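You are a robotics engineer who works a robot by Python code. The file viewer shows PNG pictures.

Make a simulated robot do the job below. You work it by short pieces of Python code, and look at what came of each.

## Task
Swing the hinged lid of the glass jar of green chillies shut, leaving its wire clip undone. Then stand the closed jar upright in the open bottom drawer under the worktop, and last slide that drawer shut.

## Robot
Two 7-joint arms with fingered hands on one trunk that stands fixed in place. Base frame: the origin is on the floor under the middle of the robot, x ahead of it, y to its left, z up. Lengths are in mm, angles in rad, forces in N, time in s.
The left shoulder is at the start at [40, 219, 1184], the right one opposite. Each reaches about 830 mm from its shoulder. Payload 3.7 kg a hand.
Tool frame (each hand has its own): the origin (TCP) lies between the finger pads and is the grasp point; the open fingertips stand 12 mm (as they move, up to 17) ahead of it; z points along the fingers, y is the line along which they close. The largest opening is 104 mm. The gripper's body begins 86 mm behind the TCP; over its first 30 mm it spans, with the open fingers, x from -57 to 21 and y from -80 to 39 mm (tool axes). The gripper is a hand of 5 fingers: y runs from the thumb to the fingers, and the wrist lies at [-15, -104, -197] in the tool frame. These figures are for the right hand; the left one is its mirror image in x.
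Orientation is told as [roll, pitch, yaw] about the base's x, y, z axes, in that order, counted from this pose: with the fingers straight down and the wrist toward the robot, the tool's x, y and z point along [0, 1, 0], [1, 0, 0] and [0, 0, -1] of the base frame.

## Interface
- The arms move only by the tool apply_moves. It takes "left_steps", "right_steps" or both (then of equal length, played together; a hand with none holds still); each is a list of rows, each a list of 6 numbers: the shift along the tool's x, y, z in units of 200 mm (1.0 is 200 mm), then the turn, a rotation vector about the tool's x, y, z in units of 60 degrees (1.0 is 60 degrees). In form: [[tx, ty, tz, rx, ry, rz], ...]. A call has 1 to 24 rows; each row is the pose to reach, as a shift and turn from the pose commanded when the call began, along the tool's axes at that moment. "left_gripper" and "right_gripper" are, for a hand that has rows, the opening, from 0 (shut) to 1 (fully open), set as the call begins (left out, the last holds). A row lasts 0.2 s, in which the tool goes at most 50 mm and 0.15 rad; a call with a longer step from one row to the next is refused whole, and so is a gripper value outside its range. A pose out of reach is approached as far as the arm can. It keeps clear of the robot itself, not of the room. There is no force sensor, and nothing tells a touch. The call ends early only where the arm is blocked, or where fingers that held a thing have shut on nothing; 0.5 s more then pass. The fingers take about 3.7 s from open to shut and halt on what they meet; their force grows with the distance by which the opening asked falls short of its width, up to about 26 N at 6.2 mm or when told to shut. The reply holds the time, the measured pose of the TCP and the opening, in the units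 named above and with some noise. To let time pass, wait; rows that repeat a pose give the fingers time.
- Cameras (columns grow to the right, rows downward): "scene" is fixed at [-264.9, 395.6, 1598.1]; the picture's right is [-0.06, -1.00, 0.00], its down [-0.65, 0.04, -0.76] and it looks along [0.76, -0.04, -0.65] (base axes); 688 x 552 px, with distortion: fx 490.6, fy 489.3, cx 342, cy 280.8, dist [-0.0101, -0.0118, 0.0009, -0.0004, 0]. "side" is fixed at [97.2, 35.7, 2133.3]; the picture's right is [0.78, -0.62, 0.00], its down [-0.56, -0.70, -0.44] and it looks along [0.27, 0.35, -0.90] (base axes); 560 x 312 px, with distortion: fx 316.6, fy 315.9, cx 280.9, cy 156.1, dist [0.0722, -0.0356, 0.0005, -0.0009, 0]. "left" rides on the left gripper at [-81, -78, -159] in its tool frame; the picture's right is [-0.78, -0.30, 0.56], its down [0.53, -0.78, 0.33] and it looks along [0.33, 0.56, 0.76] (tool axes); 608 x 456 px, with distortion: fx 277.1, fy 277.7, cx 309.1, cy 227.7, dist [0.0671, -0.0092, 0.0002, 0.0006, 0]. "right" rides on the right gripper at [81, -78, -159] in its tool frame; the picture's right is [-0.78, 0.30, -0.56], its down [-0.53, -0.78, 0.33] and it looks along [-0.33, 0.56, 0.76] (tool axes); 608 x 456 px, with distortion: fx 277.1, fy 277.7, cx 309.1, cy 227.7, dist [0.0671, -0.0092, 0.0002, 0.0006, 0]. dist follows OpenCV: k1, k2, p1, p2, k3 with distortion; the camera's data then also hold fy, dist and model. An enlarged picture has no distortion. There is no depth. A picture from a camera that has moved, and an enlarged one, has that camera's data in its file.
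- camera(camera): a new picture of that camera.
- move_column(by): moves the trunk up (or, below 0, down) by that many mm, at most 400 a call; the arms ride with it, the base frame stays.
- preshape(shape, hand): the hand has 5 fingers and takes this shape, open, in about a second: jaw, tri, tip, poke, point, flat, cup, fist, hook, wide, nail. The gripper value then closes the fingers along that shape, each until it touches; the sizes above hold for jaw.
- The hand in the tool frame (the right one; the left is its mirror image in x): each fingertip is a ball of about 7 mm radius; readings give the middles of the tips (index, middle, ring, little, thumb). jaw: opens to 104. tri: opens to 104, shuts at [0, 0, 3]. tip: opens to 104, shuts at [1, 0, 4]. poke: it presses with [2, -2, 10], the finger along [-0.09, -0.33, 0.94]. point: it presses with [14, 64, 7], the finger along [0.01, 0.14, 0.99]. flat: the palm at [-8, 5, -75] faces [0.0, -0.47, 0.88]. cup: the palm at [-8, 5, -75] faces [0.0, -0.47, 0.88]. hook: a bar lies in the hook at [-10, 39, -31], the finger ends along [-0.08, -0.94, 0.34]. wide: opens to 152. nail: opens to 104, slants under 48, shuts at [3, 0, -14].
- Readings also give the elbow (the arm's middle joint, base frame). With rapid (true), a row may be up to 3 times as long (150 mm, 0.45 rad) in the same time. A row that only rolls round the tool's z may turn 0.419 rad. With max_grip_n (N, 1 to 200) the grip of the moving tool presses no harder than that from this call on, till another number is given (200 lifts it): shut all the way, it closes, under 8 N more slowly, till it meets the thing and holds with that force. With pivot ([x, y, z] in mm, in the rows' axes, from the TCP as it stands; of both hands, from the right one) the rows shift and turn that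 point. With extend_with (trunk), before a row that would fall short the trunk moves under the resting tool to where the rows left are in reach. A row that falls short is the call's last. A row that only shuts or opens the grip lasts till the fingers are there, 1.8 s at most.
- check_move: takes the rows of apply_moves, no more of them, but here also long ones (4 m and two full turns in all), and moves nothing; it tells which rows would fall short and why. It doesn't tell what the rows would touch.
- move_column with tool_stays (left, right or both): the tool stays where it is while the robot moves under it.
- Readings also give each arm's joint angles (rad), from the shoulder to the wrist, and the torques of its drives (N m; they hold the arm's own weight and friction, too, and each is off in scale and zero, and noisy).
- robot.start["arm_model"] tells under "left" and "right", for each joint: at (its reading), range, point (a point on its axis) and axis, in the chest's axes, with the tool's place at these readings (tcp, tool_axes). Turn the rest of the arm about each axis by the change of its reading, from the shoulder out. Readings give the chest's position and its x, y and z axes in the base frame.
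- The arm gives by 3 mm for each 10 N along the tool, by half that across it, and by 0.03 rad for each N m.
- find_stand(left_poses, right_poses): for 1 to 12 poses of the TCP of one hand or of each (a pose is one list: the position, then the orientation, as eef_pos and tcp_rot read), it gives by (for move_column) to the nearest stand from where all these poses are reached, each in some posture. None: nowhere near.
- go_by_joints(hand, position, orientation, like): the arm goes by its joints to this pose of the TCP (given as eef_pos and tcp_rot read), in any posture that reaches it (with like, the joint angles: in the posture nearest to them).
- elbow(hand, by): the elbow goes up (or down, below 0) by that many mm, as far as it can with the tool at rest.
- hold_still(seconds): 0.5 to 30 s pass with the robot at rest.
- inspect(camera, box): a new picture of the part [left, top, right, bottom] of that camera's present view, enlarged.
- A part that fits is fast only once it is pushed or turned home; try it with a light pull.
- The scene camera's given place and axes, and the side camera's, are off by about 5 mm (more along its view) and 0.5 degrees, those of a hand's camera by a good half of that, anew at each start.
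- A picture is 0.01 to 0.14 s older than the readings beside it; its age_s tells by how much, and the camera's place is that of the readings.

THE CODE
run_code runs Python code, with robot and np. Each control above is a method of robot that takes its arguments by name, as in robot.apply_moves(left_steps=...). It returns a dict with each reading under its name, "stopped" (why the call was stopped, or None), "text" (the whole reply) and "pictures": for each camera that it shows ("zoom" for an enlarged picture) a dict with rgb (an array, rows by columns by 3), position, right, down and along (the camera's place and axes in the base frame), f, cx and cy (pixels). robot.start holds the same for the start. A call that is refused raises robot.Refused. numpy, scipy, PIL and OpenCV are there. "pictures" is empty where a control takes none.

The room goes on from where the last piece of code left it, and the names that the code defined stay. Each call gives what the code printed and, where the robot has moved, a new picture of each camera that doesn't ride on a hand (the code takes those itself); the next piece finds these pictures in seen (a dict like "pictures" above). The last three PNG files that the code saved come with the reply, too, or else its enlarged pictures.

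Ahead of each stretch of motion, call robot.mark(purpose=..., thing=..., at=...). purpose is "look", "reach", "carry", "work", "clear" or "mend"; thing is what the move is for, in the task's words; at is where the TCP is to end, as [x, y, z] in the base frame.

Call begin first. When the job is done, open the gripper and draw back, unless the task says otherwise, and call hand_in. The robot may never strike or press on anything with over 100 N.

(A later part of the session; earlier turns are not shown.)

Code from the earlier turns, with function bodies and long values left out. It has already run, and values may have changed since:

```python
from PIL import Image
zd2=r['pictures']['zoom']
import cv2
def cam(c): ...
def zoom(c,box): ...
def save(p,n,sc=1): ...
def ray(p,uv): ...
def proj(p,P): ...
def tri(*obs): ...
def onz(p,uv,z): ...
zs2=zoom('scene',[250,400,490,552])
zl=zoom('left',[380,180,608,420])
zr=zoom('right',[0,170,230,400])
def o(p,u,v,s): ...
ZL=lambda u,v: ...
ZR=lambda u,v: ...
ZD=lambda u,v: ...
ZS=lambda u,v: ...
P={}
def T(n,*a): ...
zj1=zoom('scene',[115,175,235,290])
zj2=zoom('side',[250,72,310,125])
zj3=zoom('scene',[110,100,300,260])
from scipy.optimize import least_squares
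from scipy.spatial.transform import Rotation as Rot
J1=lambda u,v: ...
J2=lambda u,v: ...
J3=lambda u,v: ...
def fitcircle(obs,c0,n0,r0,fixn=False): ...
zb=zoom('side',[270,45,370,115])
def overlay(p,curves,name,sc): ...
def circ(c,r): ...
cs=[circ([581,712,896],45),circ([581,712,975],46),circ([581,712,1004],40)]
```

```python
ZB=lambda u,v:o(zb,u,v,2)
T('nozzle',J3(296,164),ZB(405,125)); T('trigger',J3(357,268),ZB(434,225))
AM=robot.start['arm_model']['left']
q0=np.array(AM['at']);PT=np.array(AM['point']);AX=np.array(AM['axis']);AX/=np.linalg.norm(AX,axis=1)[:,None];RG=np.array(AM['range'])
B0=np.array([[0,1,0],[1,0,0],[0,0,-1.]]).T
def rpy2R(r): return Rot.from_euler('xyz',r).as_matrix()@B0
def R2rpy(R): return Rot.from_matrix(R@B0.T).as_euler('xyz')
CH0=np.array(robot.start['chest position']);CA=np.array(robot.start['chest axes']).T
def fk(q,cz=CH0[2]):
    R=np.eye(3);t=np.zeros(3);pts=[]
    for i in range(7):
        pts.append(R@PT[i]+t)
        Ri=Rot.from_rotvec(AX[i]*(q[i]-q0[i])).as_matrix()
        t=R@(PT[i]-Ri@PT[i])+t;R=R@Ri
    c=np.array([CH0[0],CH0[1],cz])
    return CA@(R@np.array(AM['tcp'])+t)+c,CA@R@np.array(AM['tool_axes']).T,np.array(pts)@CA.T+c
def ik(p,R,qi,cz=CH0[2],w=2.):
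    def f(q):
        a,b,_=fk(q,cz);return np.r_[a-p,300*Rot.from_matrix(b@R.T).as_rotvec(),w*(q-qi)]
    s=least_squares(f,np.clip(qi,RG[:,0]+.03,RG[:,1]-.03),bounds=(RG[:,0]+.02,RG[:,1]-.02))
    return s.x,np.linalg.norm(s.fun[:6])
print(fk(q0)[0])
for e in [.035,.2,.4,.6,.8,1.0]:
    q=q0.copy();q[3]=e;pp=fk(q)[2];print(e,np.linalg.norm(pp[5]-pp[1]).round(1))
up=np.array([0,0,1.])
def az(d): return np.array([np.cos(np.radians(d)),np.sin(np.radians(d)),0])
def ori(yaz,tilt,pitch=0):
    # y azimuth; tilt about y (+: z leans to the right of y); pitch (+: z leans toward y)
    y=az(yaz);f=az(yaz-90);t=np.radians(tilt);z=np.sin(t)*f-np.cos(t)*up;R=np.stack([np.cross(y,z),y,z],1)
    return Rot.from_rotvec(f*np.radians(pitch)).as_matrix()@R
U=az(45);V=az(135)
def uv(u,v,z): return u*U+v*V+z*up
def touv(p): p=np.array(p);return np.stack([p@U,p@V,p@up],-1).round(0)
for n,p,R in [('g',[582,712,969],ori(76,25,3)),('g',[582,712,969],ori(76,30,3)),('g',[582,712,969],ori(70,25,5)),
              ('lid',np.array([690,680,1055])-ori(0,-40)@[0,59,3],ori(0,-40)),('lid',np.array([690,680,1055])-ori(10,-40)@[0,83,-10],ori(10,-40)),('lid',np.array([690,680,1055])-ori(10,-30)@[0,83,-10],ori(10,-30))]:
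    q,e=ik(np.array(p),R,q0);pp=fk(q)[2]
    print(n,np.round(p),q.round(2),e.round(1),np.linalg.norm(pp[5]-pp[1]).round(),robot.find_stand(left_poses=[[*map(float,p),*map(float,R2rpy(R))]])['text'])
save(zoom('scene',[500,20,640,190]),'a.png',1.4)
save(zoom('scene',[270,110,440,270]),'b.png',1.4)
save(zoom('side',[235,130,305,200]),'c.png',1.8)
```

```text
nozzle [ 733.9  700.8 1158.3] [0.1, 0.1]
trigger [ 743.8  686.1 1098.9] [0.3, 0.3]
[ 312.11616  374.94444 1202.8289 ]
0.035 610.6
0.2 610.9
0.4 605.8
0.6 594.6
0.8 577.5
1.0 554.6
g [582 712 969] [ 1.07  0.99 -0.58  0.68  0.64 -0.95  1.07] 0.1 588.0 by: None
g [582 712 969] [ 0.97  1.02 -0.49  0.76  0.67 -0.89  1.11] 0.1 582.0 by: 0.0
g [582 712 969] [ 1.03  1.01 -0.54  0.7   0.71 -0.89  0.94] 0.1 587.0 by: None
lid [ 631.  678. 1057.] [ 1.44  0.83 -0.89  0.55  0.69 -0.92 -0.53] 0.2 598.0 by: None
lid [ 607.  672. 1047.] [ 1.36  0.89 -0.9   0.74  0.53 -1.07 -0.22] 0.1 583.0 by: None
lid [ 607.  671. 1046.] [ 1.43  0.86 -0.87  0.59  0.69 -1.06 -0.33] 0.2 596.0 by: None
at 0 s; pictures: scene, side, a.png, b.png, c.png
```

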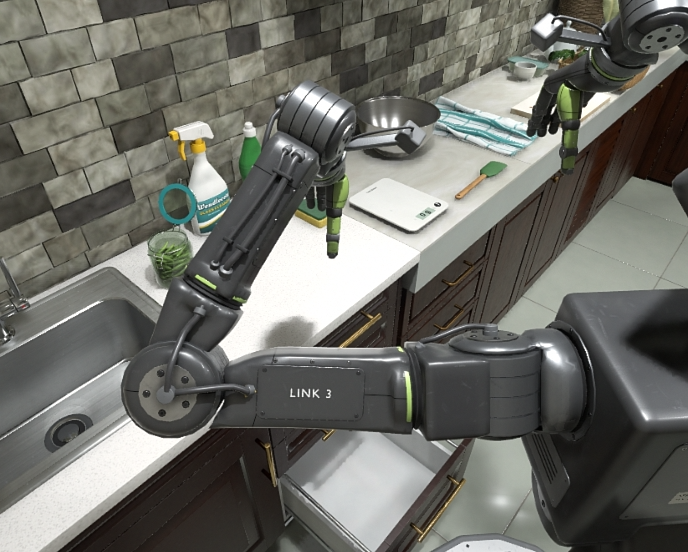

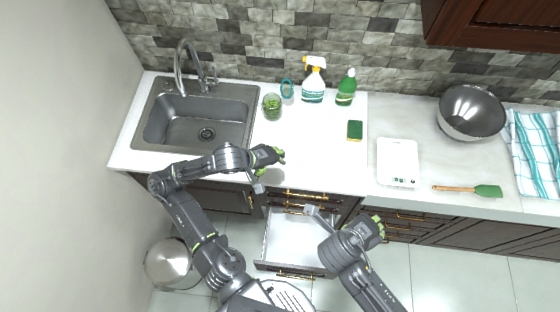

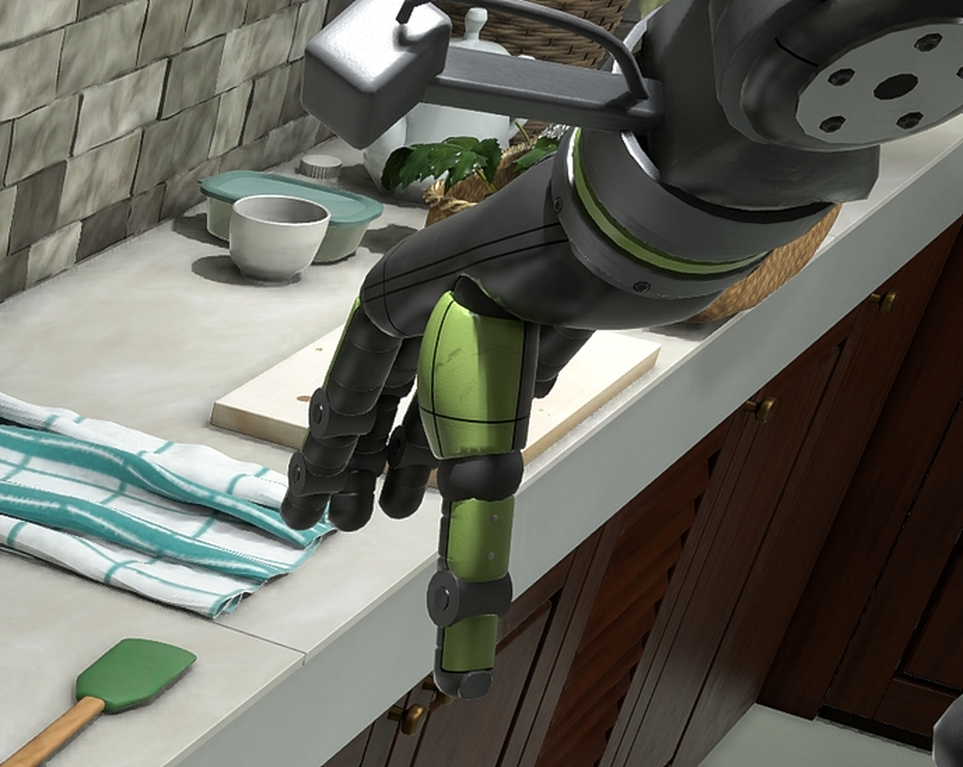

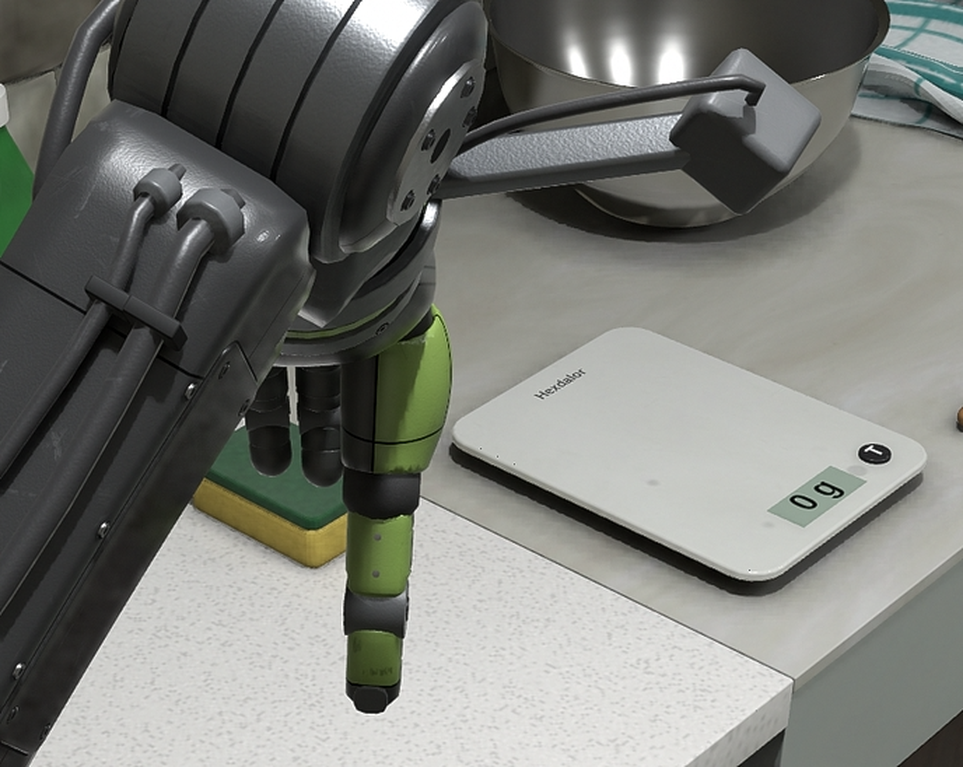

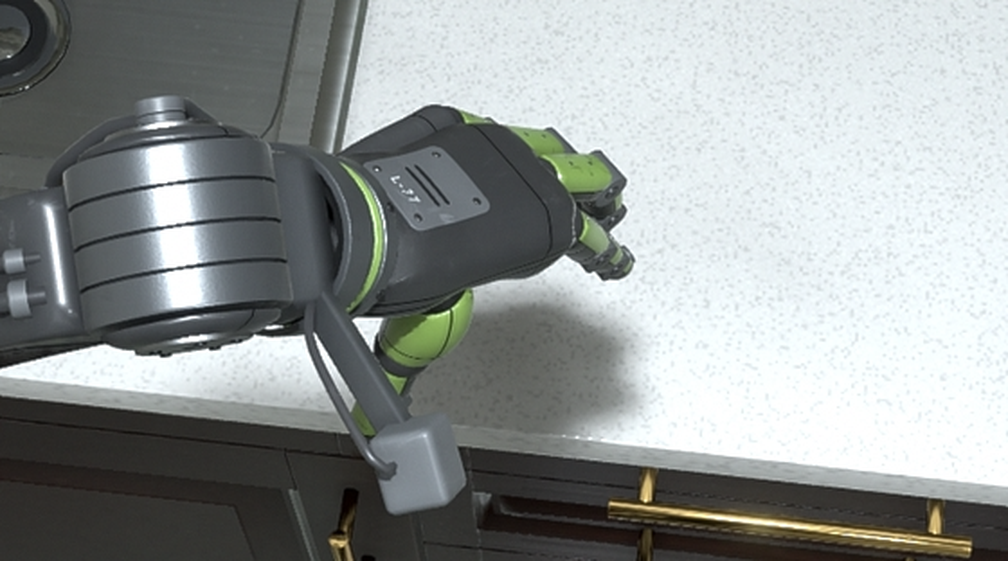

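```python
from scipy.spatial.transform import Slerp
cur=[np.array(robot.start['left_eef_pos'],float),rpy2R(robot.start['left_tcp_rot'])]
def rows(poses,base=None):
    p0,R0_=base or cur
    return [[*map(float,R0_.T@(np.array(p)-p0)/200),*map(float,Rot.from_matrix(R0_.T@R).as_rotvec()/np.radians(60))] for p,R in poses]
def chk(poses): return robot.check_move(left_steps=rows(poses))['text']
for n,p,R in [('g',[582,712,969],ori(76,20,3)),('g',[582,712,969],ori(76,25,3)),('g',[582,712,969],ori(76,30,3)),
              ('lid',np.array([690,680,1055])-ori(0,-40)@[0,59,3],ori(0,-40)),('lid',np.array([690,680,1055])-ori(10,-40)@[0,83,-10],ori(10,-40)),('lid',np.array([690,680,1055])-ori(10,-30)@[0,83,-10],ori(10,-30)),('lid',np.array([690,680,1055])-ori(0,-55)@[0,83,-10],ori(0,-55))]:
    q,e=ik(np.array(p),R,q0);pp=fk(q)[2]
    print(n,np.round(p),np.linalg.norm(pp[5]-pp[1]).round(),chk([(p,R)]))
zh=zoom('scene',[270,110,440,270]);zh2=zoom('side',[235,130,305,200]);zh3=zoom('scene',[500,20,640,190])
tl=[[cur[0]+cur[1]@np.array(t)] for t in robot.start['left_fingertips']+[[-81,-78,-159],[15,-104,-197],[8,5,-75]]]
overlay(zh,tl,'a.png',1.4);overlay(zh2,tl,'b.png',1.8)
pr=np.array(robot.start['right_eef_pos']);Rr=rpy2R(robot.start['right_tcp_rot'])
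overlay(zh3,[[pr+Rr@np.array(t)] for t in robot.start['right_fingertips']+[[81,-78,-159],[-15,-104,-197],[-8,5,-75]]],'c.png',1.4)
```

```text
g [582 712 969] 595.0 every row is in reach
left fingertips at the last pose, as now bent (base frame): [[603.0, 764.0, 974.0], [588.0, 769.0, 967.0], [571.0, 774.0, 965.0], [550.0, 775.0, 978.0], [569.0, 652.0, 967.0]]
g [582 712 969] 588.0 every row is in reach
left fingertips at the last pose, as now bent (base frame): [[603.0, 764.0, 974.0], [588.0, 769.0, 966.0], [572.0, 774.0, 963.0], [550.0, 776.0, 974.0], [569.0, 652.0, 967.0]]
g [582 712 969] 582.0 every row is in reach
left fingertips at the last pose, as now bent (base frame): [[603.0, 764.0, 975.0], [589.0, 768.0, 966.0], [573.0, 774.0, 961.0], [551.0, 776.0, 969.0], [569.0, 652.0, 967.0]]
lid [ 631.  678. 1057.] 598.0 every row is in reach
left fingertips at the last pose, as now bent (base frame): [[689.0, 672.0, 1054.0], [690.0, 686.0, 1064.0], [691.0, 696.0, 1078.0], [688.0, 696.0, 1102.0], [572.0, 676.0, 1058.0]]
lid [ 607.  672. 1047.] 583.0 every row is in reach
left fingertips at the last pose, as now bent (base frame): [[665.0, 676.0, 1044.0], [663.0, 690.0, 1054.0], [663.0, 700.0, 1068.0], [660.0, 699.0, 1092.0], [549.0, 660.0, 1048.0]]
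lid [ 607.  671. 1046.] 596.0 every row is in reach
left fingertips at the last pose, as now bent (base frame): [[665.0, 674.0, 1043.0], [664.0, 689.0, 1051.0], [662.0, 702.0, 1063.0], [659.0, 705.0, 1087.0], [549.0, 658.0, 1047.0]]
lid [ 607.  688. 1049.] 562.0 every row is in reach
left fingertips at the last pose, as now bent (base frame): [[665.0, 684.0, 1045.0], [666.0, 695.0, 1059.0], [667.0, 701.0, 1075.0], [664.0, 694.0, 1098.0], [548.0, 687.0, 1051.0]]
at 0 s; pictures: scene, side, a.png, b.png, c.png
```

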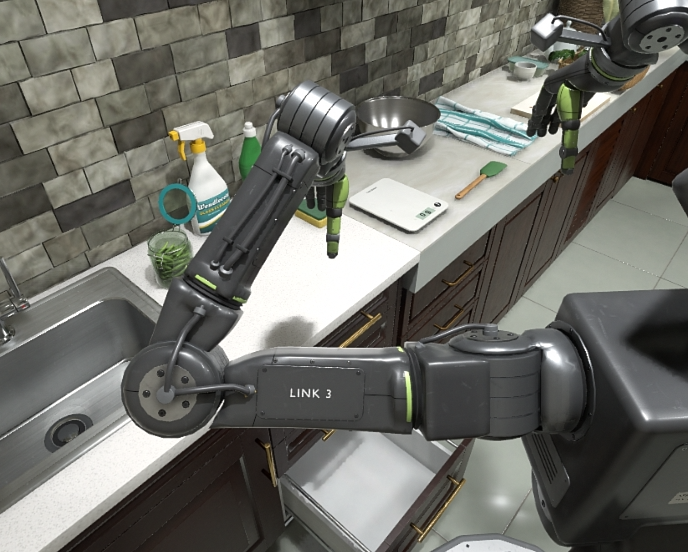

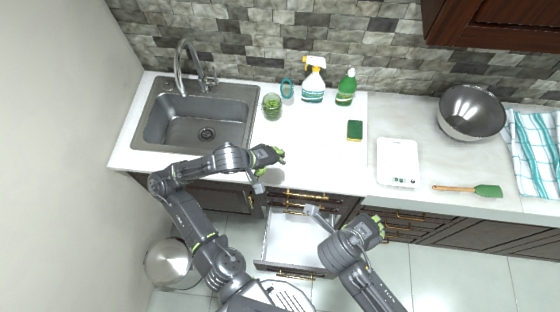

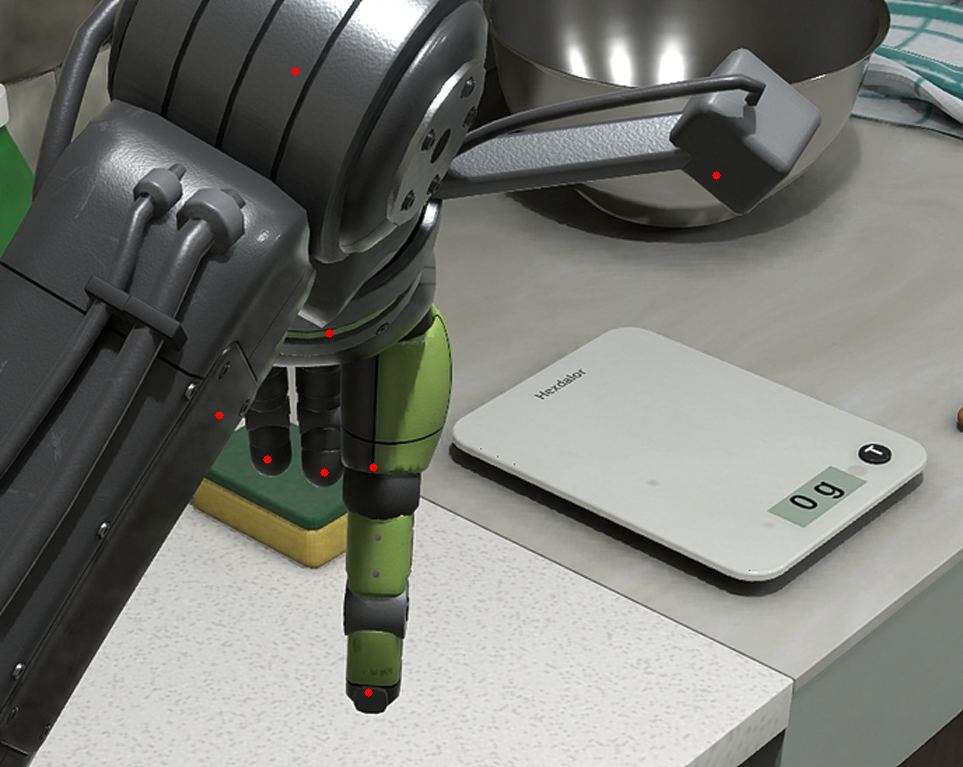

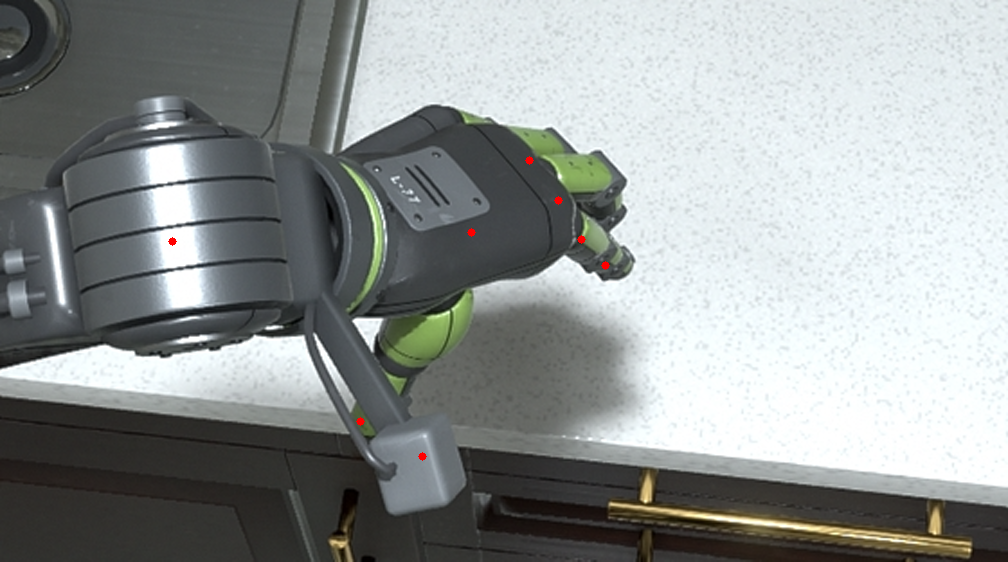

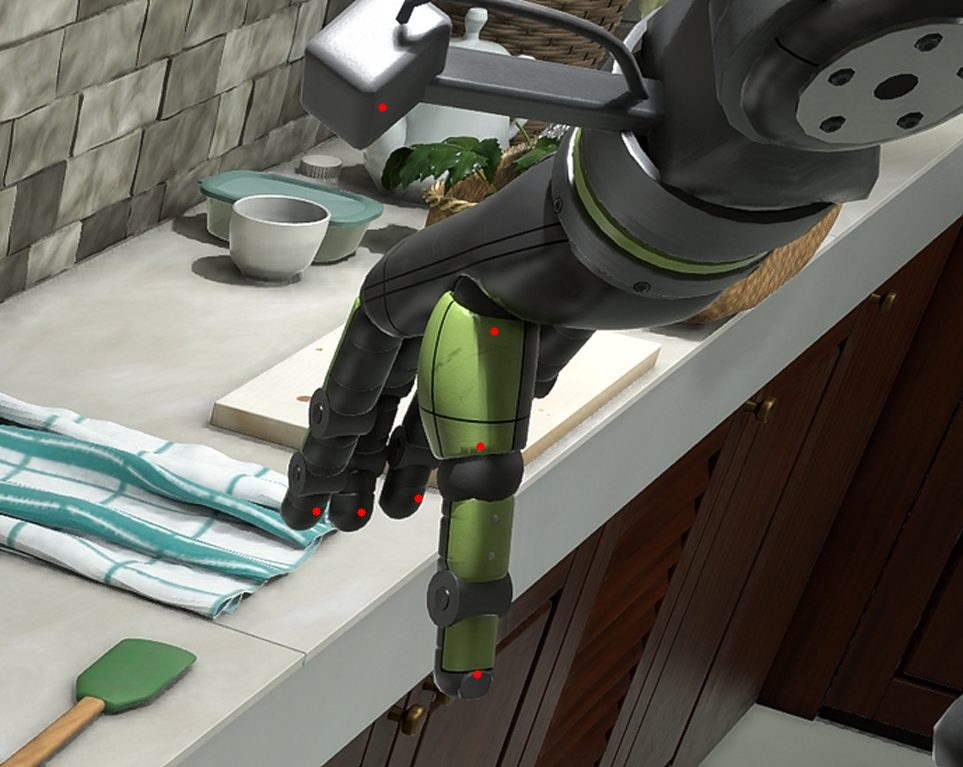

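```python
def onx(px,x):
    O,d=ray(*o(zh3,px[0]+13,px[1],1.4));O=Rr.T@(O-pr);d=Rr.T@d;return (O+d*(x-O[0])/d[0]).round()
for n,px,x in [('itip',(303,510),6),('iDIP',(312,472),8),('iPIP',(337,410),10),('iMCP',(390,300),13),('ttip',(464,676),0),('tIP',(472,600),0),('tMCP',(482,470),0),('tCMC',(490,320),0)]:
    print(n,onx(px,x))
zc=zoom('left',[170,130,400,410]);save(zc,'a.png',1.6)
FJ={'i':[[-6,59,3],[-8,56,-16],[-10,48,-41],[-13,24,-78]],'m':[[10,59,4],[10,57,-15],[9,50,-40],[7,26,-77]],
    'r':[[28,60,0],[28,56,-19],[27,48,-44],[26,22,-79]],'l':[[43,57,-19],[44,49,-35],[46,36,-54],[47,12,-82]],'t':[[0,-60,2],[0,-58,-20],[0,-52,-55],[0,-30,-105]]}
overlay(zc,[np.array(v)@cur[1].T+cur[0] for v in FJ.values()],'a.png',1.6)
overlay(zh3,[(np.array(v)*[-1,1,1])@Rr.T+pr+[0,5,0] for v in FJ.values()],'b.png',1.4)
overlay(zh2,[np.array(v)@cur[1].T+cur[0] for v in FJ.values()],'c.png',1.8)
```

```text
itip [ 6. 58.  3.]
iDIP [  8.  55. -12.]
iPIP [ 10.  45. -37.]
iMCP [ 13.  23. -78.]
ttip [  0. -59.   3.]
tIP [  0. -50. -17.]
tMCP [  0. -33. -49.]
tCMC [  0. -13. -85.]
at 0 s; pictures: a.png, b.png, c.png
```

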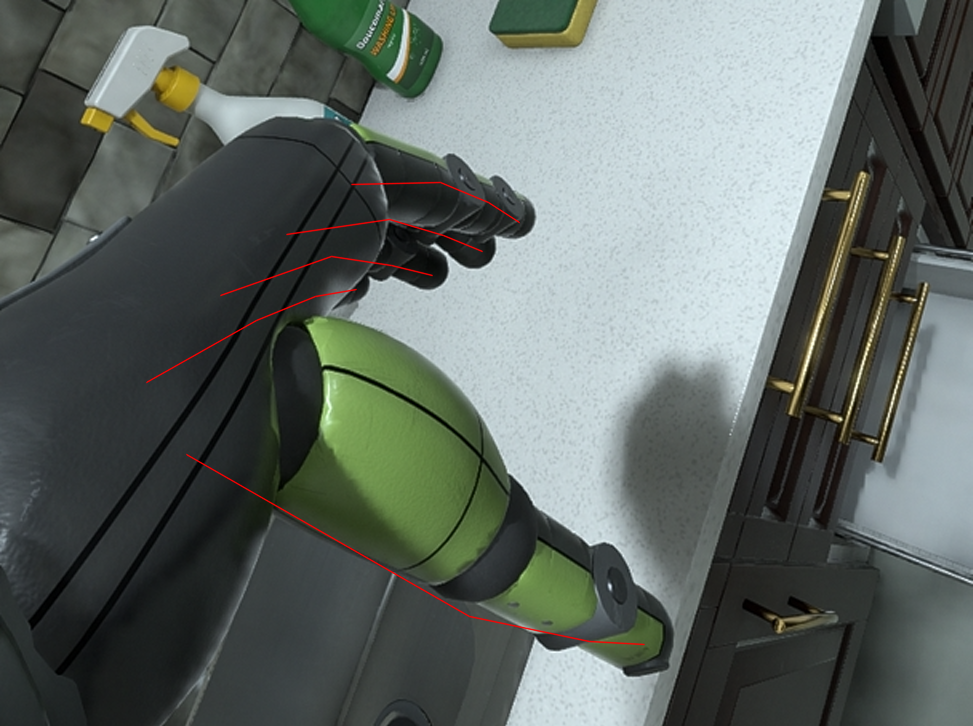

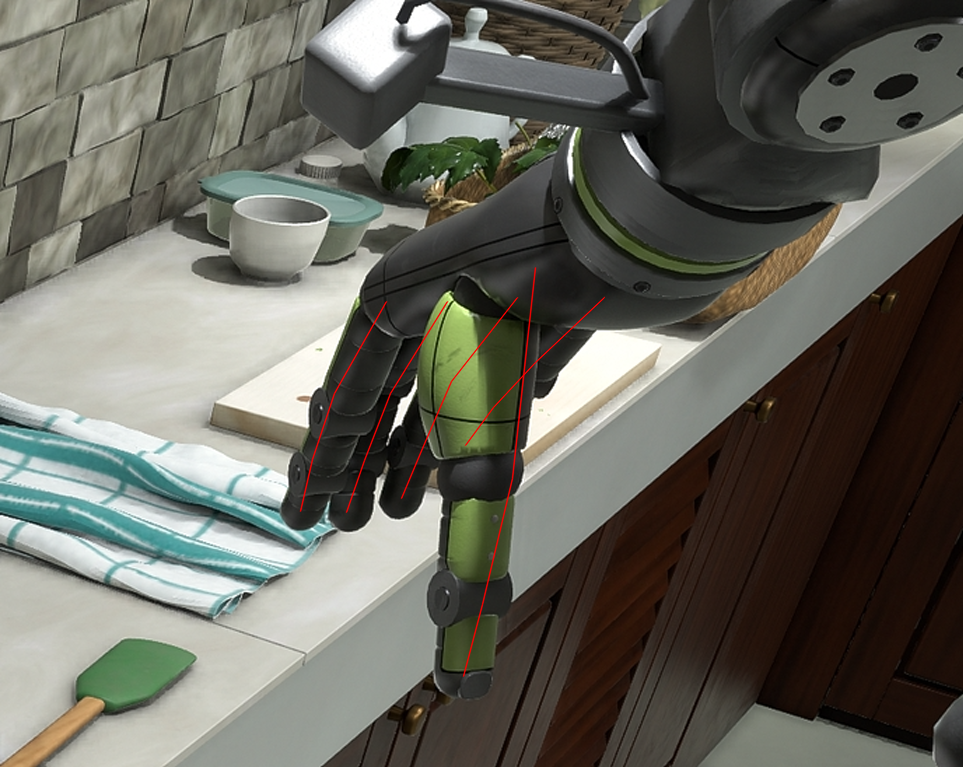

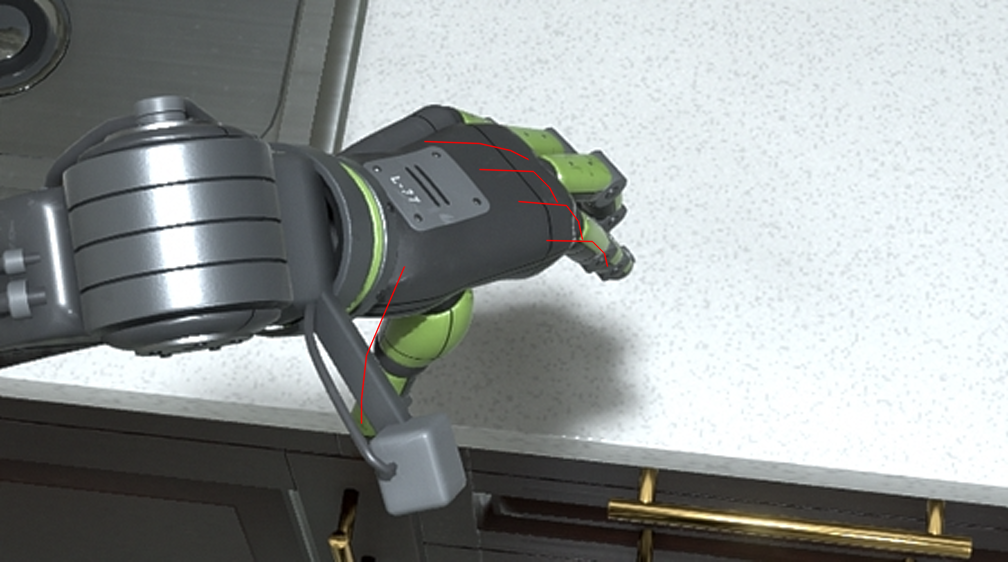

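```python
def toolcam(p,pos,R,mirror=False):
    q=dict(p);m=np.array([-1,1,1]) if mirror else 1
    q['position']=R.T@(p['position']-pos)*m
    for k in ['right','down','along']: q[k]=R.T@p[k]*m
    return q
c1=toolcam(zc,*cur);c2=toolcam(zh,*cur);c3=toolcam(zh3,pr,Rr,True)
for n,a,b,c in [('ttip',(643,640),(372,695),(464,676)),('tIP',(585,603),(376,612),(472,600)),('tMCP',(485,555),(382,490),(482,470)),('tCMC',(310,425),(395,330),(482,325))]:
    print(n,tri(o(c1,*a,1.6),o(c2,b[0]-2,b[1],1.4),o(c3,c[0]+13,c[1],1.4)))
for n,a,c in [('itip',(517,220),(303,510)),('iDIP',(492,207),(312,472)),('iPIP',(445,195),(337,410))]:
    print(n,tri(o(c1,*a,1.6),o(c3,c[0]+13,c[1],1.4)))
```

```text
ttip (array([  0.2, -59.1,   2.8]), [0.1, 0.3, 0.3])
tIP (array([ -1.1, -51.3, -18.7]), [0.2, 0.9, 0.9])
tMCP (array([ -4.7, -43.2, -53.5]), [0.7, 0.9, 0.8])
tCMC (array([ -8.6, -26.5, -90.6]), [1.1, 2.1, 2.4])
itip (array([-5.1, 60.7,  3.7]), [0.2, 0.2])
iDIP (array([ -6. ,  58.6, -10.4]), [0.2, 0.2])
iPIP (array([ -6.9,  49.8, -34.7]), [0.6, 0.6])
at 0 s; pictures: none, as the robot has not moved
```

```python
FJ={'i':[[-6,59,3,7],[-6,57,-12,8],[-8,48,-36,9],[-12,24,-78,12]],'m':[[10,59,4,7],[10,57,-11,8],[9,50,-36,9],[7,26,-77,12]],
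    'r':[[28,60,0,7],[28,56,-15,8],[27,46,-40,9],[26,22,-79,12]],'l':[[43,57,-19,7],[44,49,-33,8],[46,33,-52,9],[47,5,-85,12]],
    't':[[0,-59,3,7],[-1,-51,-19,9],[-5,-43,-53,11],[-7,-34,-73,16],[-9,-26,-91,16]]}
def spheres(FJ):
    S=[];N=[]
    for k,v in FJ.items():
        v=np.array(v,float)
        for j in range(len(v)-1):
            for t in np.linspace(0,1,6): S.append(v[j]*(1-t)+v[j+1]*t);N.append(f'{k}{j+t:.1f}')
    for x in [-8,8,25,42]:
        for t in [-60,-40,-20,0,15]:
            S.append([x,5+.88*t+.47*14,-75+.47*t-.88*14,14]);N.append('palm')
    return np.array(S),N
SP,SN=spheres(FJ)
H=np.array([626.5,701.5,1007.]);fv=az(-14);av=az(76);JC=np.array([582,712.,0])
def lidf(al):
    a=np.radians(al);return -np.cos(a)*fv+np.sin(a)*up,np.sin(a)*fv+np.cos(a)*up
def liddist(p,R,al):
    s,n=lidf(al);X=SP[:,:3]@R.T+p-H
    S,A,Nn=X@s-46,X@av,X@n
    r=np.hypot(S,A);k=np.minimum(1,42/r)
    C=np.stack([S*k,A*k,np.clip(Nn,-3,11)],1);D=np.stack([S,A,Nn],1)-C
    d=np.linalg.norm(D,axis=1)-SP[:,3];i=d.argmin()
    return d[i].round(1),SN[i],(C[i]+[46,0,0]).round(),(D[i]/max(1e-6,np.linalg.norm(D[i]))).round(2)
def lidpose(al,R,s0,a0,gap=0,ref=(10,59,4)):
    s,n=lidf(al)
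    for nn in np.arange(70,0,-.5):
        p=H+s0*s+a0*av+nn*n-R@np.array(ref)
        if liddist(p,R,al)[0]<=gap: return p
q=q0
for al,R,s0,a0,gap in [(120,ori(15,-58,-10),60,0,12),(120,ori(15,-58,-10),60,0,0),(105,ori(18,-56,-3),62,0,0),(90,ori(21,-52,0),64,0,0),(70,ori(25,-44,2),66,0,0),(50,ori(30,-35,2),66,3,0),(30,ori(35,-25,2),66,5,0),(15,ori(40,-15,2),66,5,0),(0,ori(45,-8,2),66,5,0)]:
    p=lidpose(al,R,s0,a0,gap);q,e=ik(p,R,q);pp=fk(q)[2]
    print(al,p.round(),liddist(p,R,al),np.linalg.norm(pp[5]-pp[1]).round(),e.round(1),'tip',touv(p+R@[10,59,4]),'thumb',(p+R@[0,-59,3]).round(),'cam',(p+R@[-81,-78,-159]).round())
```

```text
120 [ 637.  662. 1041.] (np.float64(11.9), 'l0.2', array([88., -2., 11.]), array([ 0.57, -0.02,  0.82])) 611.0 7.7 tip [ 974.   -5. 1037.] thumb [ 580.  649. 1050.] cam [ 611.  471. 1070.]
120 [ 625.  665. 1049.] (np.float64(-0.3), 'r1.2', array([ 87., -10.,  11.]), array([ 0.02, -0.01,  1.  ])) 611.0 0.0 tip [ 967.    6. 1045.] thumb [ 568.  652. 1057.] cam [ 599.  474. 1078.]
105 [ 611.  665. 1058.] (np.float64(-0.3), 'r0.0', array([78.,  7., 11.]), array([0., 0., 1.])) 592.0 0.0 tip [ 959.   19. 1061.] thumb [ 554.  649. 1059.] cam [ 593.  473. 1084.]
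90 [ 596.  666. 1066.] (np.float64(-0.2), 'r0.0', array([81.,  7., 11.]), array([0., 0., 1.])) 581.0 0.0 tip [ 950.   35. 1071.] thumb [ 540.  648. 1064.] cam [ 586.  475. 1100.]
70 [ 572.  669. 1069.] (np.float64(-0.4), 'r0.0', array([83.,  8., 11.]), array([0., 0., 1.])) 568.0 0.0 tip [ 936.   58. 1075.] thumb [ 518.  646. 1065.] cam [ 571.  482. 1124.]
50 [ 554.  673. 1065.] (np.float64(0.0), 'm0.0', array([66.,  3., 11.]), array([0., 0., 1.])) 566.0 0.0 tip [ 927.   79. 1069.] thumb [ 502.  645. 1060.] cam [ 562.  496. 1146.]
30 [ 539.  675. 1053.] (np.float64(-0.0), 'm0.0', array([66.,  5., 11.]), array([0., 0., 1.])) 563.0 0.0 tip [ 919.   97. 1056.] thumb [ 490.  643. 1048.] cam [ 553.  513. 1160.]
15 [ 532.  675. 1041.] (np.float64(0.0), 'm0.0', array([66.,  5., 11.]), array([0., 0., 1.])) 562.0 0.0 tip [ 913.  106. 1041.] thumb [ 486.  637. 1036.] cam [ 546.  530. 1170.]
0 [ 529.  673. 1027.] (np.float64(-0.2), 'i0.0', array([52., -3., 11.]), array([0., 0., 1.])) 560.0 0.0 tip [ 909.  112. 1026.] thumb [ 487.  632. 1021.] cam [ 543.  542. 1170.]
at 0 s; pictures: none, as the robot has not moved
```

```python
SH=np.array([39,218,1184.])
res=[]
for ya in [-5,0,5,10,15,20]:
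  for t in [-50,-60,-70,-80]:
    for pi in [-15,-8,0,8]:
      for s0 in [48,56,64]:
        for a0 in [-16,-8]:
            R=ori(ya,t,pi);p=lidpose(120,R,s0,a0,11);d=np.linalg.norm(p+R@[15,-104,-197]-SH)
            if d>592: continue
            p0=lidpose(120,R,s0,a0,0);c=liddist(p0,R,120)
            res.append((c[3][2],ya,t,pi,s0,a0,d.round(),c[1],c[2],c[3]))
res.sort(key=lambda r:-r[0]+.002*r[6])
for r in res[:25]: print(r)
```

```text
(np.float64(1.0), -5, -80, -8, 48, -16, np.float64(550.0), 'r1.2', array([ 68., -36.,  11.]), array([ 0.04, -0.07,  1.  ]))
(np.float64(0.99), -5, -80, -8, 56, -16, np.float64(550.0), 'r1.0', array([ 75., -31.,  11.]), array([ 0.1 , -0.1 ,  0.99]))
(np.float64(0.99), -5, -80, -15, 48, -16, np.float64(552.0), 'r1.2', array([ 69., -35.,  11.]), array([ 0.07, -0.11,  0.99]))
(np.float64(0.99), 0, -80, -8, 48, -16, np.float64(556.0), 'r1.2', array([ 68., -36.,  11.]), array([ 0.06, -0.1 ,  0.99]))
(np.float64(0.99), 0, -80, 0, 56, -16, np.float64(556.0), 'r1.0', array([ 74., -31.,  11.]), array([ 0.07, -0.08,  0.99]))
(np.float64(0.99), 0, -80, -8, 64, -16, np.float64(557.0), 'r0.4', array([ 82., -22.,  11.]), array([ 0.09, -0.05,  0.99]))
(np.float64(1.0), 0, -80, 8, 56, -16, np.float64(562.0), 'r1.0', array([ 73., -32.,  11.]), array([ 0.01, -0.01,  1.  ]))
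(np.float64(0.98), -5, -80, -15, 56, -16, np.float64(553.0), 'r1.0', array([ 76., -30.,  11.]), array([ 0.15, -0.15,  0.98]))
(np.float64(0.99), 0, -80, -15, 48, -16, np.float64(559.0), 'r1.2', array([ 70., -35.,  11.]), array([ 0.08, -0.12,  0.99]))
(np.float64(0.99), 0, -80, 8, 64, -16, np.float64(559.0), 'r0.6', array([ 79., -26.,  11.]), array([ 0.12, -0.1 ,  0.99]))
(np.float64(0.97), -5, -80, 0, 64, -16, np.float64(550.0), 'r0.6', array([ 80., -25.,  11.]), array([ 0.19, -0.14,  0.97]))
(np.float64(1.0), 5, -80, 0, 64, -16, np.float64(565.0), 'r0.4', array([ 81., -22.,  11.]), array([ 0.02, -0.01,  1.  ]))
(np.float64(1.0), 0, -80, -15, 56, -8, np.float64(566.0), 'r1.2', array([ 78., -27.,  11.]), array([ 0.04, -0.04,  1.  ]))
(np.float64(0.99), 0, -80, -15, 64, -16, np.float64(561.0), 'r0.4', array([ 82., -21.,  11.]), array([ 0.13, -0.08,  0.99]))
(np.float64(0.98), 0, -80, -8, 56, -16, np.float64(556.0), 'r1.0', array([ 75., -30.,  11.]), array([ 0.13, -0.13,  0.98]))
(np.float64(0.99), 5, -80, -8, 48, -16, np.float64(565.0), 'r1.2', array([ 69., -35.,  11.]), array([ 0.07, -0.11,  0.99]))
(np.float64(0.99), 5, -80, 0, 56, -16, np.float64(565.0), 'r1.0', array([ 75., -31.,  11.]), array([ 0.1 , -0.11,  0.99]))
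(np.float64(1.0), 5, -80, 8, 56, -16, np.float64(570.0), 'r1.0', array([ 73., -32.,  11.]), array([ 0.05, -0.06,  1.  ]))
(np.float64(1.0), 0, -70, -15, 56, -16, np.float64(571.0), 'r1.0', array([ 79., -26.,  11.]), array([ 0.05, -0.04,  1.  ]))
(np.float64(0.97), 0, -70, 8, 64, -16, np.float64(556.0), 'r0.8', array([ 80., -25.,  11.]), array([ 0.2 , -0.14,  0.97]))
(np.float64(1.0), 5, -70, -8, 56, -16, np.float64(571.0), 'r1.0', array([ 78., -27.,  11.]), array([ 0.02, -0.02,  1.  ]))
(np.float64(0.99), 5, -70, 0, 64, -16, np.float64(566.0), 'r0.6', array([ 82., -22.,  11.]), array([ 0.11, -0.07,  0.99]))
(np.float64(1.0), 5, -80, -8, 56, -8, np.float64(571.0), 'r1.2', array([ 77., -28.,  11.]), array([ 0.03, -0.02,  1.  ]))
(np.float64(1.0), 5, -80, 0, 64, -8, np.float64(571.0), 'r0.8', array([ 83., -21.,  11.]), array([ 0.02, -0.01,  1.  ]))
(np.float64(0.99), 5, -80, -8, 64, -16, np.float64(567.0), 'r0.4', array([ 82., -21.,  11.]), array([ 0.09, -0.05,  0.99]))
at 0 s; pictures: none, as the robot has not moved
```

```python
from scipy.interpolate import CubicSpline, PchipInterpolator
from scipy.spatial.transform import RotationSpline
def path(wps,v=40.,w=.125,n=None,start=None,ramp=2.0):
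    W=[tuple(start or cur)]+[(np.array(p,float),R) for p,R in wps]
    vs=np.broadcast_to(v,len(wps))
    t=[0.]
    for (a,Ra),(b,Rb),vv in zip(W[:-1],W[1:],vs):
        t.append(t[-1]+max(np.linalg.norm(b-a)/vv,Rot.from_matrix(Ra.T@Rb).magnitude()/w,1e-3))
    ps=PchipInterpolator(t,np.array([touv0(p) for p,_ in W])) if len(W)>2 else CubicSpline(t,np.array([touv0(p) for p,_ in W]))
    rs=Slerp(t,Rot.from_matrix([R for _,R in W]))
    n=n or int(np.ceil(t[-1]+ramp))
    k=np.arange(n)+.5;sp=np.minimum(1,np.minimum(k,n-k)/ramp);c=np.cumsum(sp)/sp.sum()*t[-1];c=np.minimum(c,t[-1])
    return [(uv(*ps(x)),rs(x).as_matrix()) for x in c]
def touv0(p): return np.array([p@U,p@V,p@up])
def steps(ps):
    W=[tuple(cur)]+list(ps)
    return len(ps),max(np.linalg.norm(b[0]-a[0]) for a,b in zip(W[:-1],W[1:])).round(1),round(max(Rot.from_matrix(a[1].T@b[1]).magnitude() for a,b in zip(W[:-1],W[1:])),3)
def show(r):
    print('stopped',r['stopped'],'t',r['time'])
    for k in ['left_eef_pos','left_tcp_rot','left_gripper_width','left_fingertips','left_joint angles','left_joint torques','left_elbow','chest position']: print(' ',k,np.round(r[k],3).tolist())
    print('  err',(np.array(r['left_eef_pos'])-cur[0]).round(1),Rot.from_matrix(rpy2R(r['left_tcp_rot'])@cur[1].T).as_rotvec().round(3))
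def go(ps,**kw):
    global last
    r=robot.apply_moves(left_steps=rows(ps),**kw);last=r
    if r['stopped'] is None: cur[0],cur[1]=np.array(ps[-1][0]),ps[-1][1]
    else:
        print(r['text']);cur[0],cur[1]=np.array(r['left_eef_pos'],float),rpy2R(r['left_tcp_rot'])
    show(r);return r
def mark(pu,th,p): robot.mark(purpose=pu,thing=th,at=[float(x) for x in p])
RL=ori(5,-70,-8);pL=lidpose(120,RL,56,-10,11);pPre=pL-70*av
ps=path([(pPre,RL)]);print(pL,steps(ps));t=chk(ps);print(t)
if t.startswith('every'):
    mark('reach','hinged lid of the glass jar of green chillies',pL)
    r=go(ps)
    L1=cam('left');save(L1,'a.png',1.6)
    z1=zoom('side',[240,65,330,150]);save(z1,'b.png',2)
```

```text
[ 626.59029482  664.19686719 1035.50792611] (13, np.float64(36.6), 0.111)
every row is in reach
left fingertips at the last pose, as now bent (base frame): [[666.0, 599.0, 1023.0], [669.0, 606.0, 1039.0], [672.0, 608.0, 1056.0], [673.0, 596.0, 1077.0], [551.0, 590.0, 1046.0]]
stopped None t 3.1
  left_eef_pos [611.5, 592.8, 1036.5]
  left_tcp_rot [1.221, 0.138, 0.088]
  left_gripper_width 103.7
  left_fingertips [[-5.7, 58.6, 2.5], [10.2, 58.6, 4.1], [28.1, 60.8, -0.2], [42.3, 57.1, -18.8], [0.7, -59.5, 1.8]]
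  left_joint angles [1.147, 0.862, -0.984, 1.185, 0.063, -1.309, -0.14]
  left_joint torques [15.15, 4.38, 6.09, 2.53, -0.9, 0.32, 0.16]
  left_elbow [243.3, 447.1, 1103.8]
  chest position [2.4, 2.3, 1183.5]
  err [ 1.8 -3.5  1. ] [-0.001 -0.002  0.001]
at 3 s; pictures: scene, side, a.png, b.png
```

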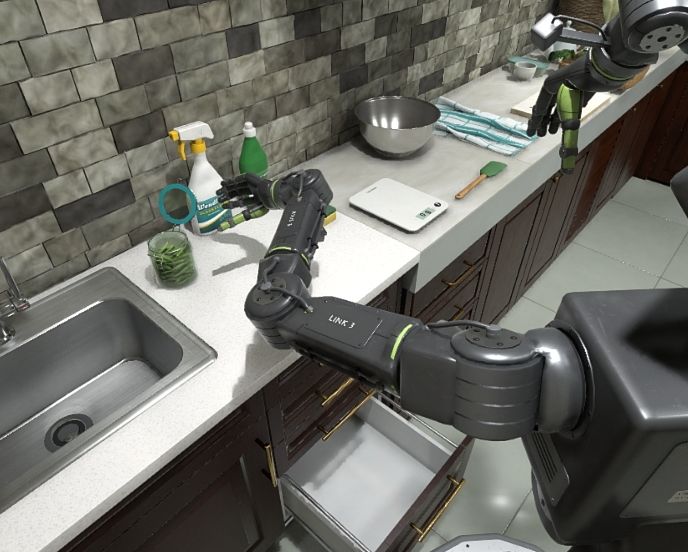

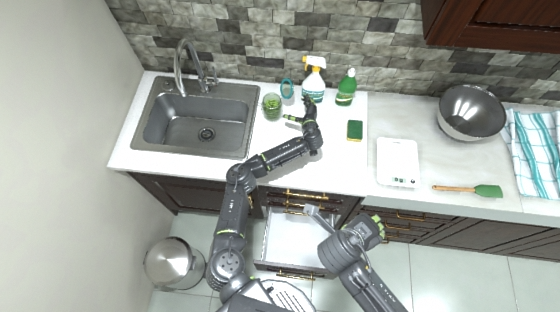

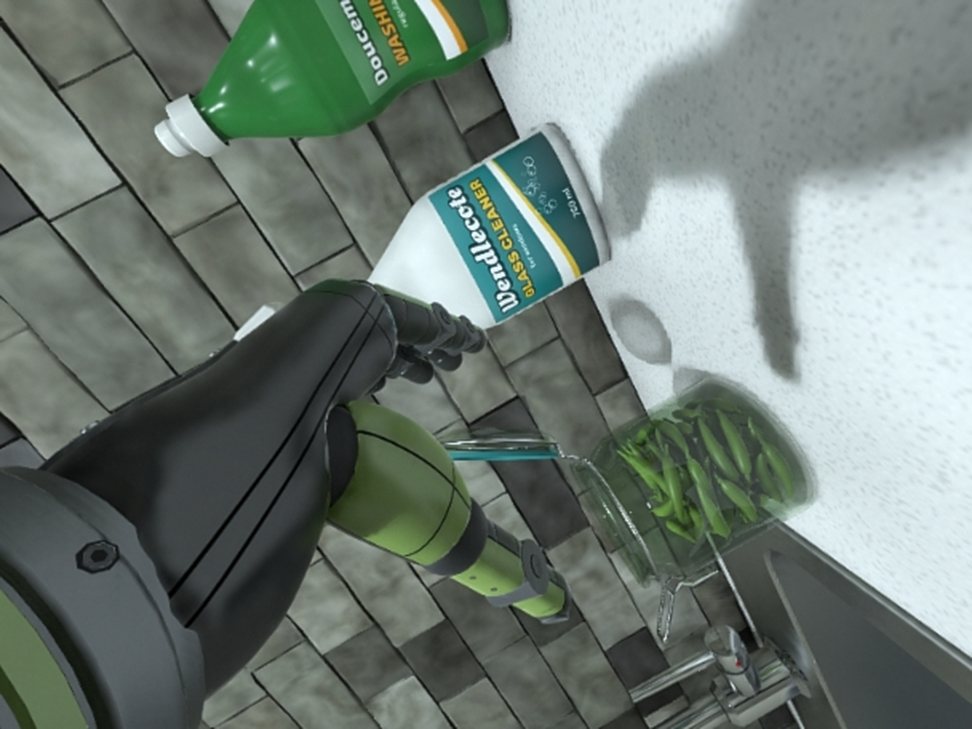

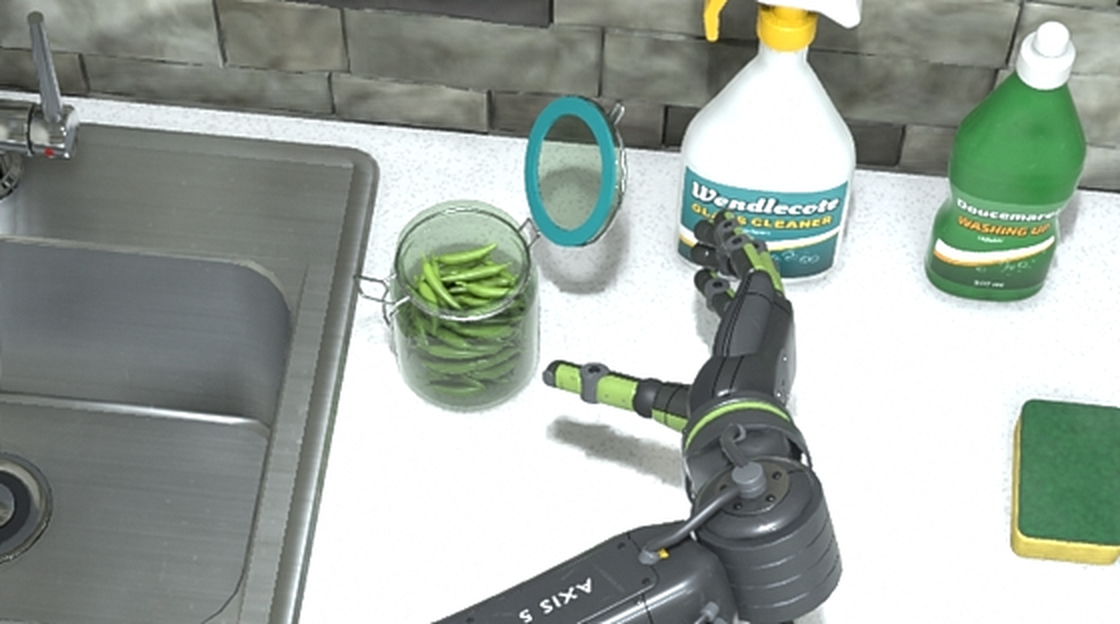

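```python
zk=zoom('left',[270,225,530,420])
def lidc(al,nn,r=42):
    s,n=lidf(al);t=np.linspace(0,2*np.pi,60);return H+np.outer(46+r*np.cos(t),s)+np.outer(r*np.sin(t),av)+nn*n
cs=[circ([582,712,897],44.5),circ([582,712,975],44.5),circ([582,712,1004],40),lidc(120,-3),lidc(120,11),[H]]
overlay(zk,cs,'a.png',1.8)
zk2=zoom('scene',[130,165,270,295]);overlay(zk2,cs+[[np.array(last['left_eef_pos'])+rpy2R(last['left_tcp_rot'])@np.array(t)] for t in last['left_fingertips']],'b.png',1.6)
zs3=zoom('scene',[255,360,490,552]);save(zs3,'c.png',1.6)
```

```text
at 3 s; pictures: a.png, b.png, c.png
```

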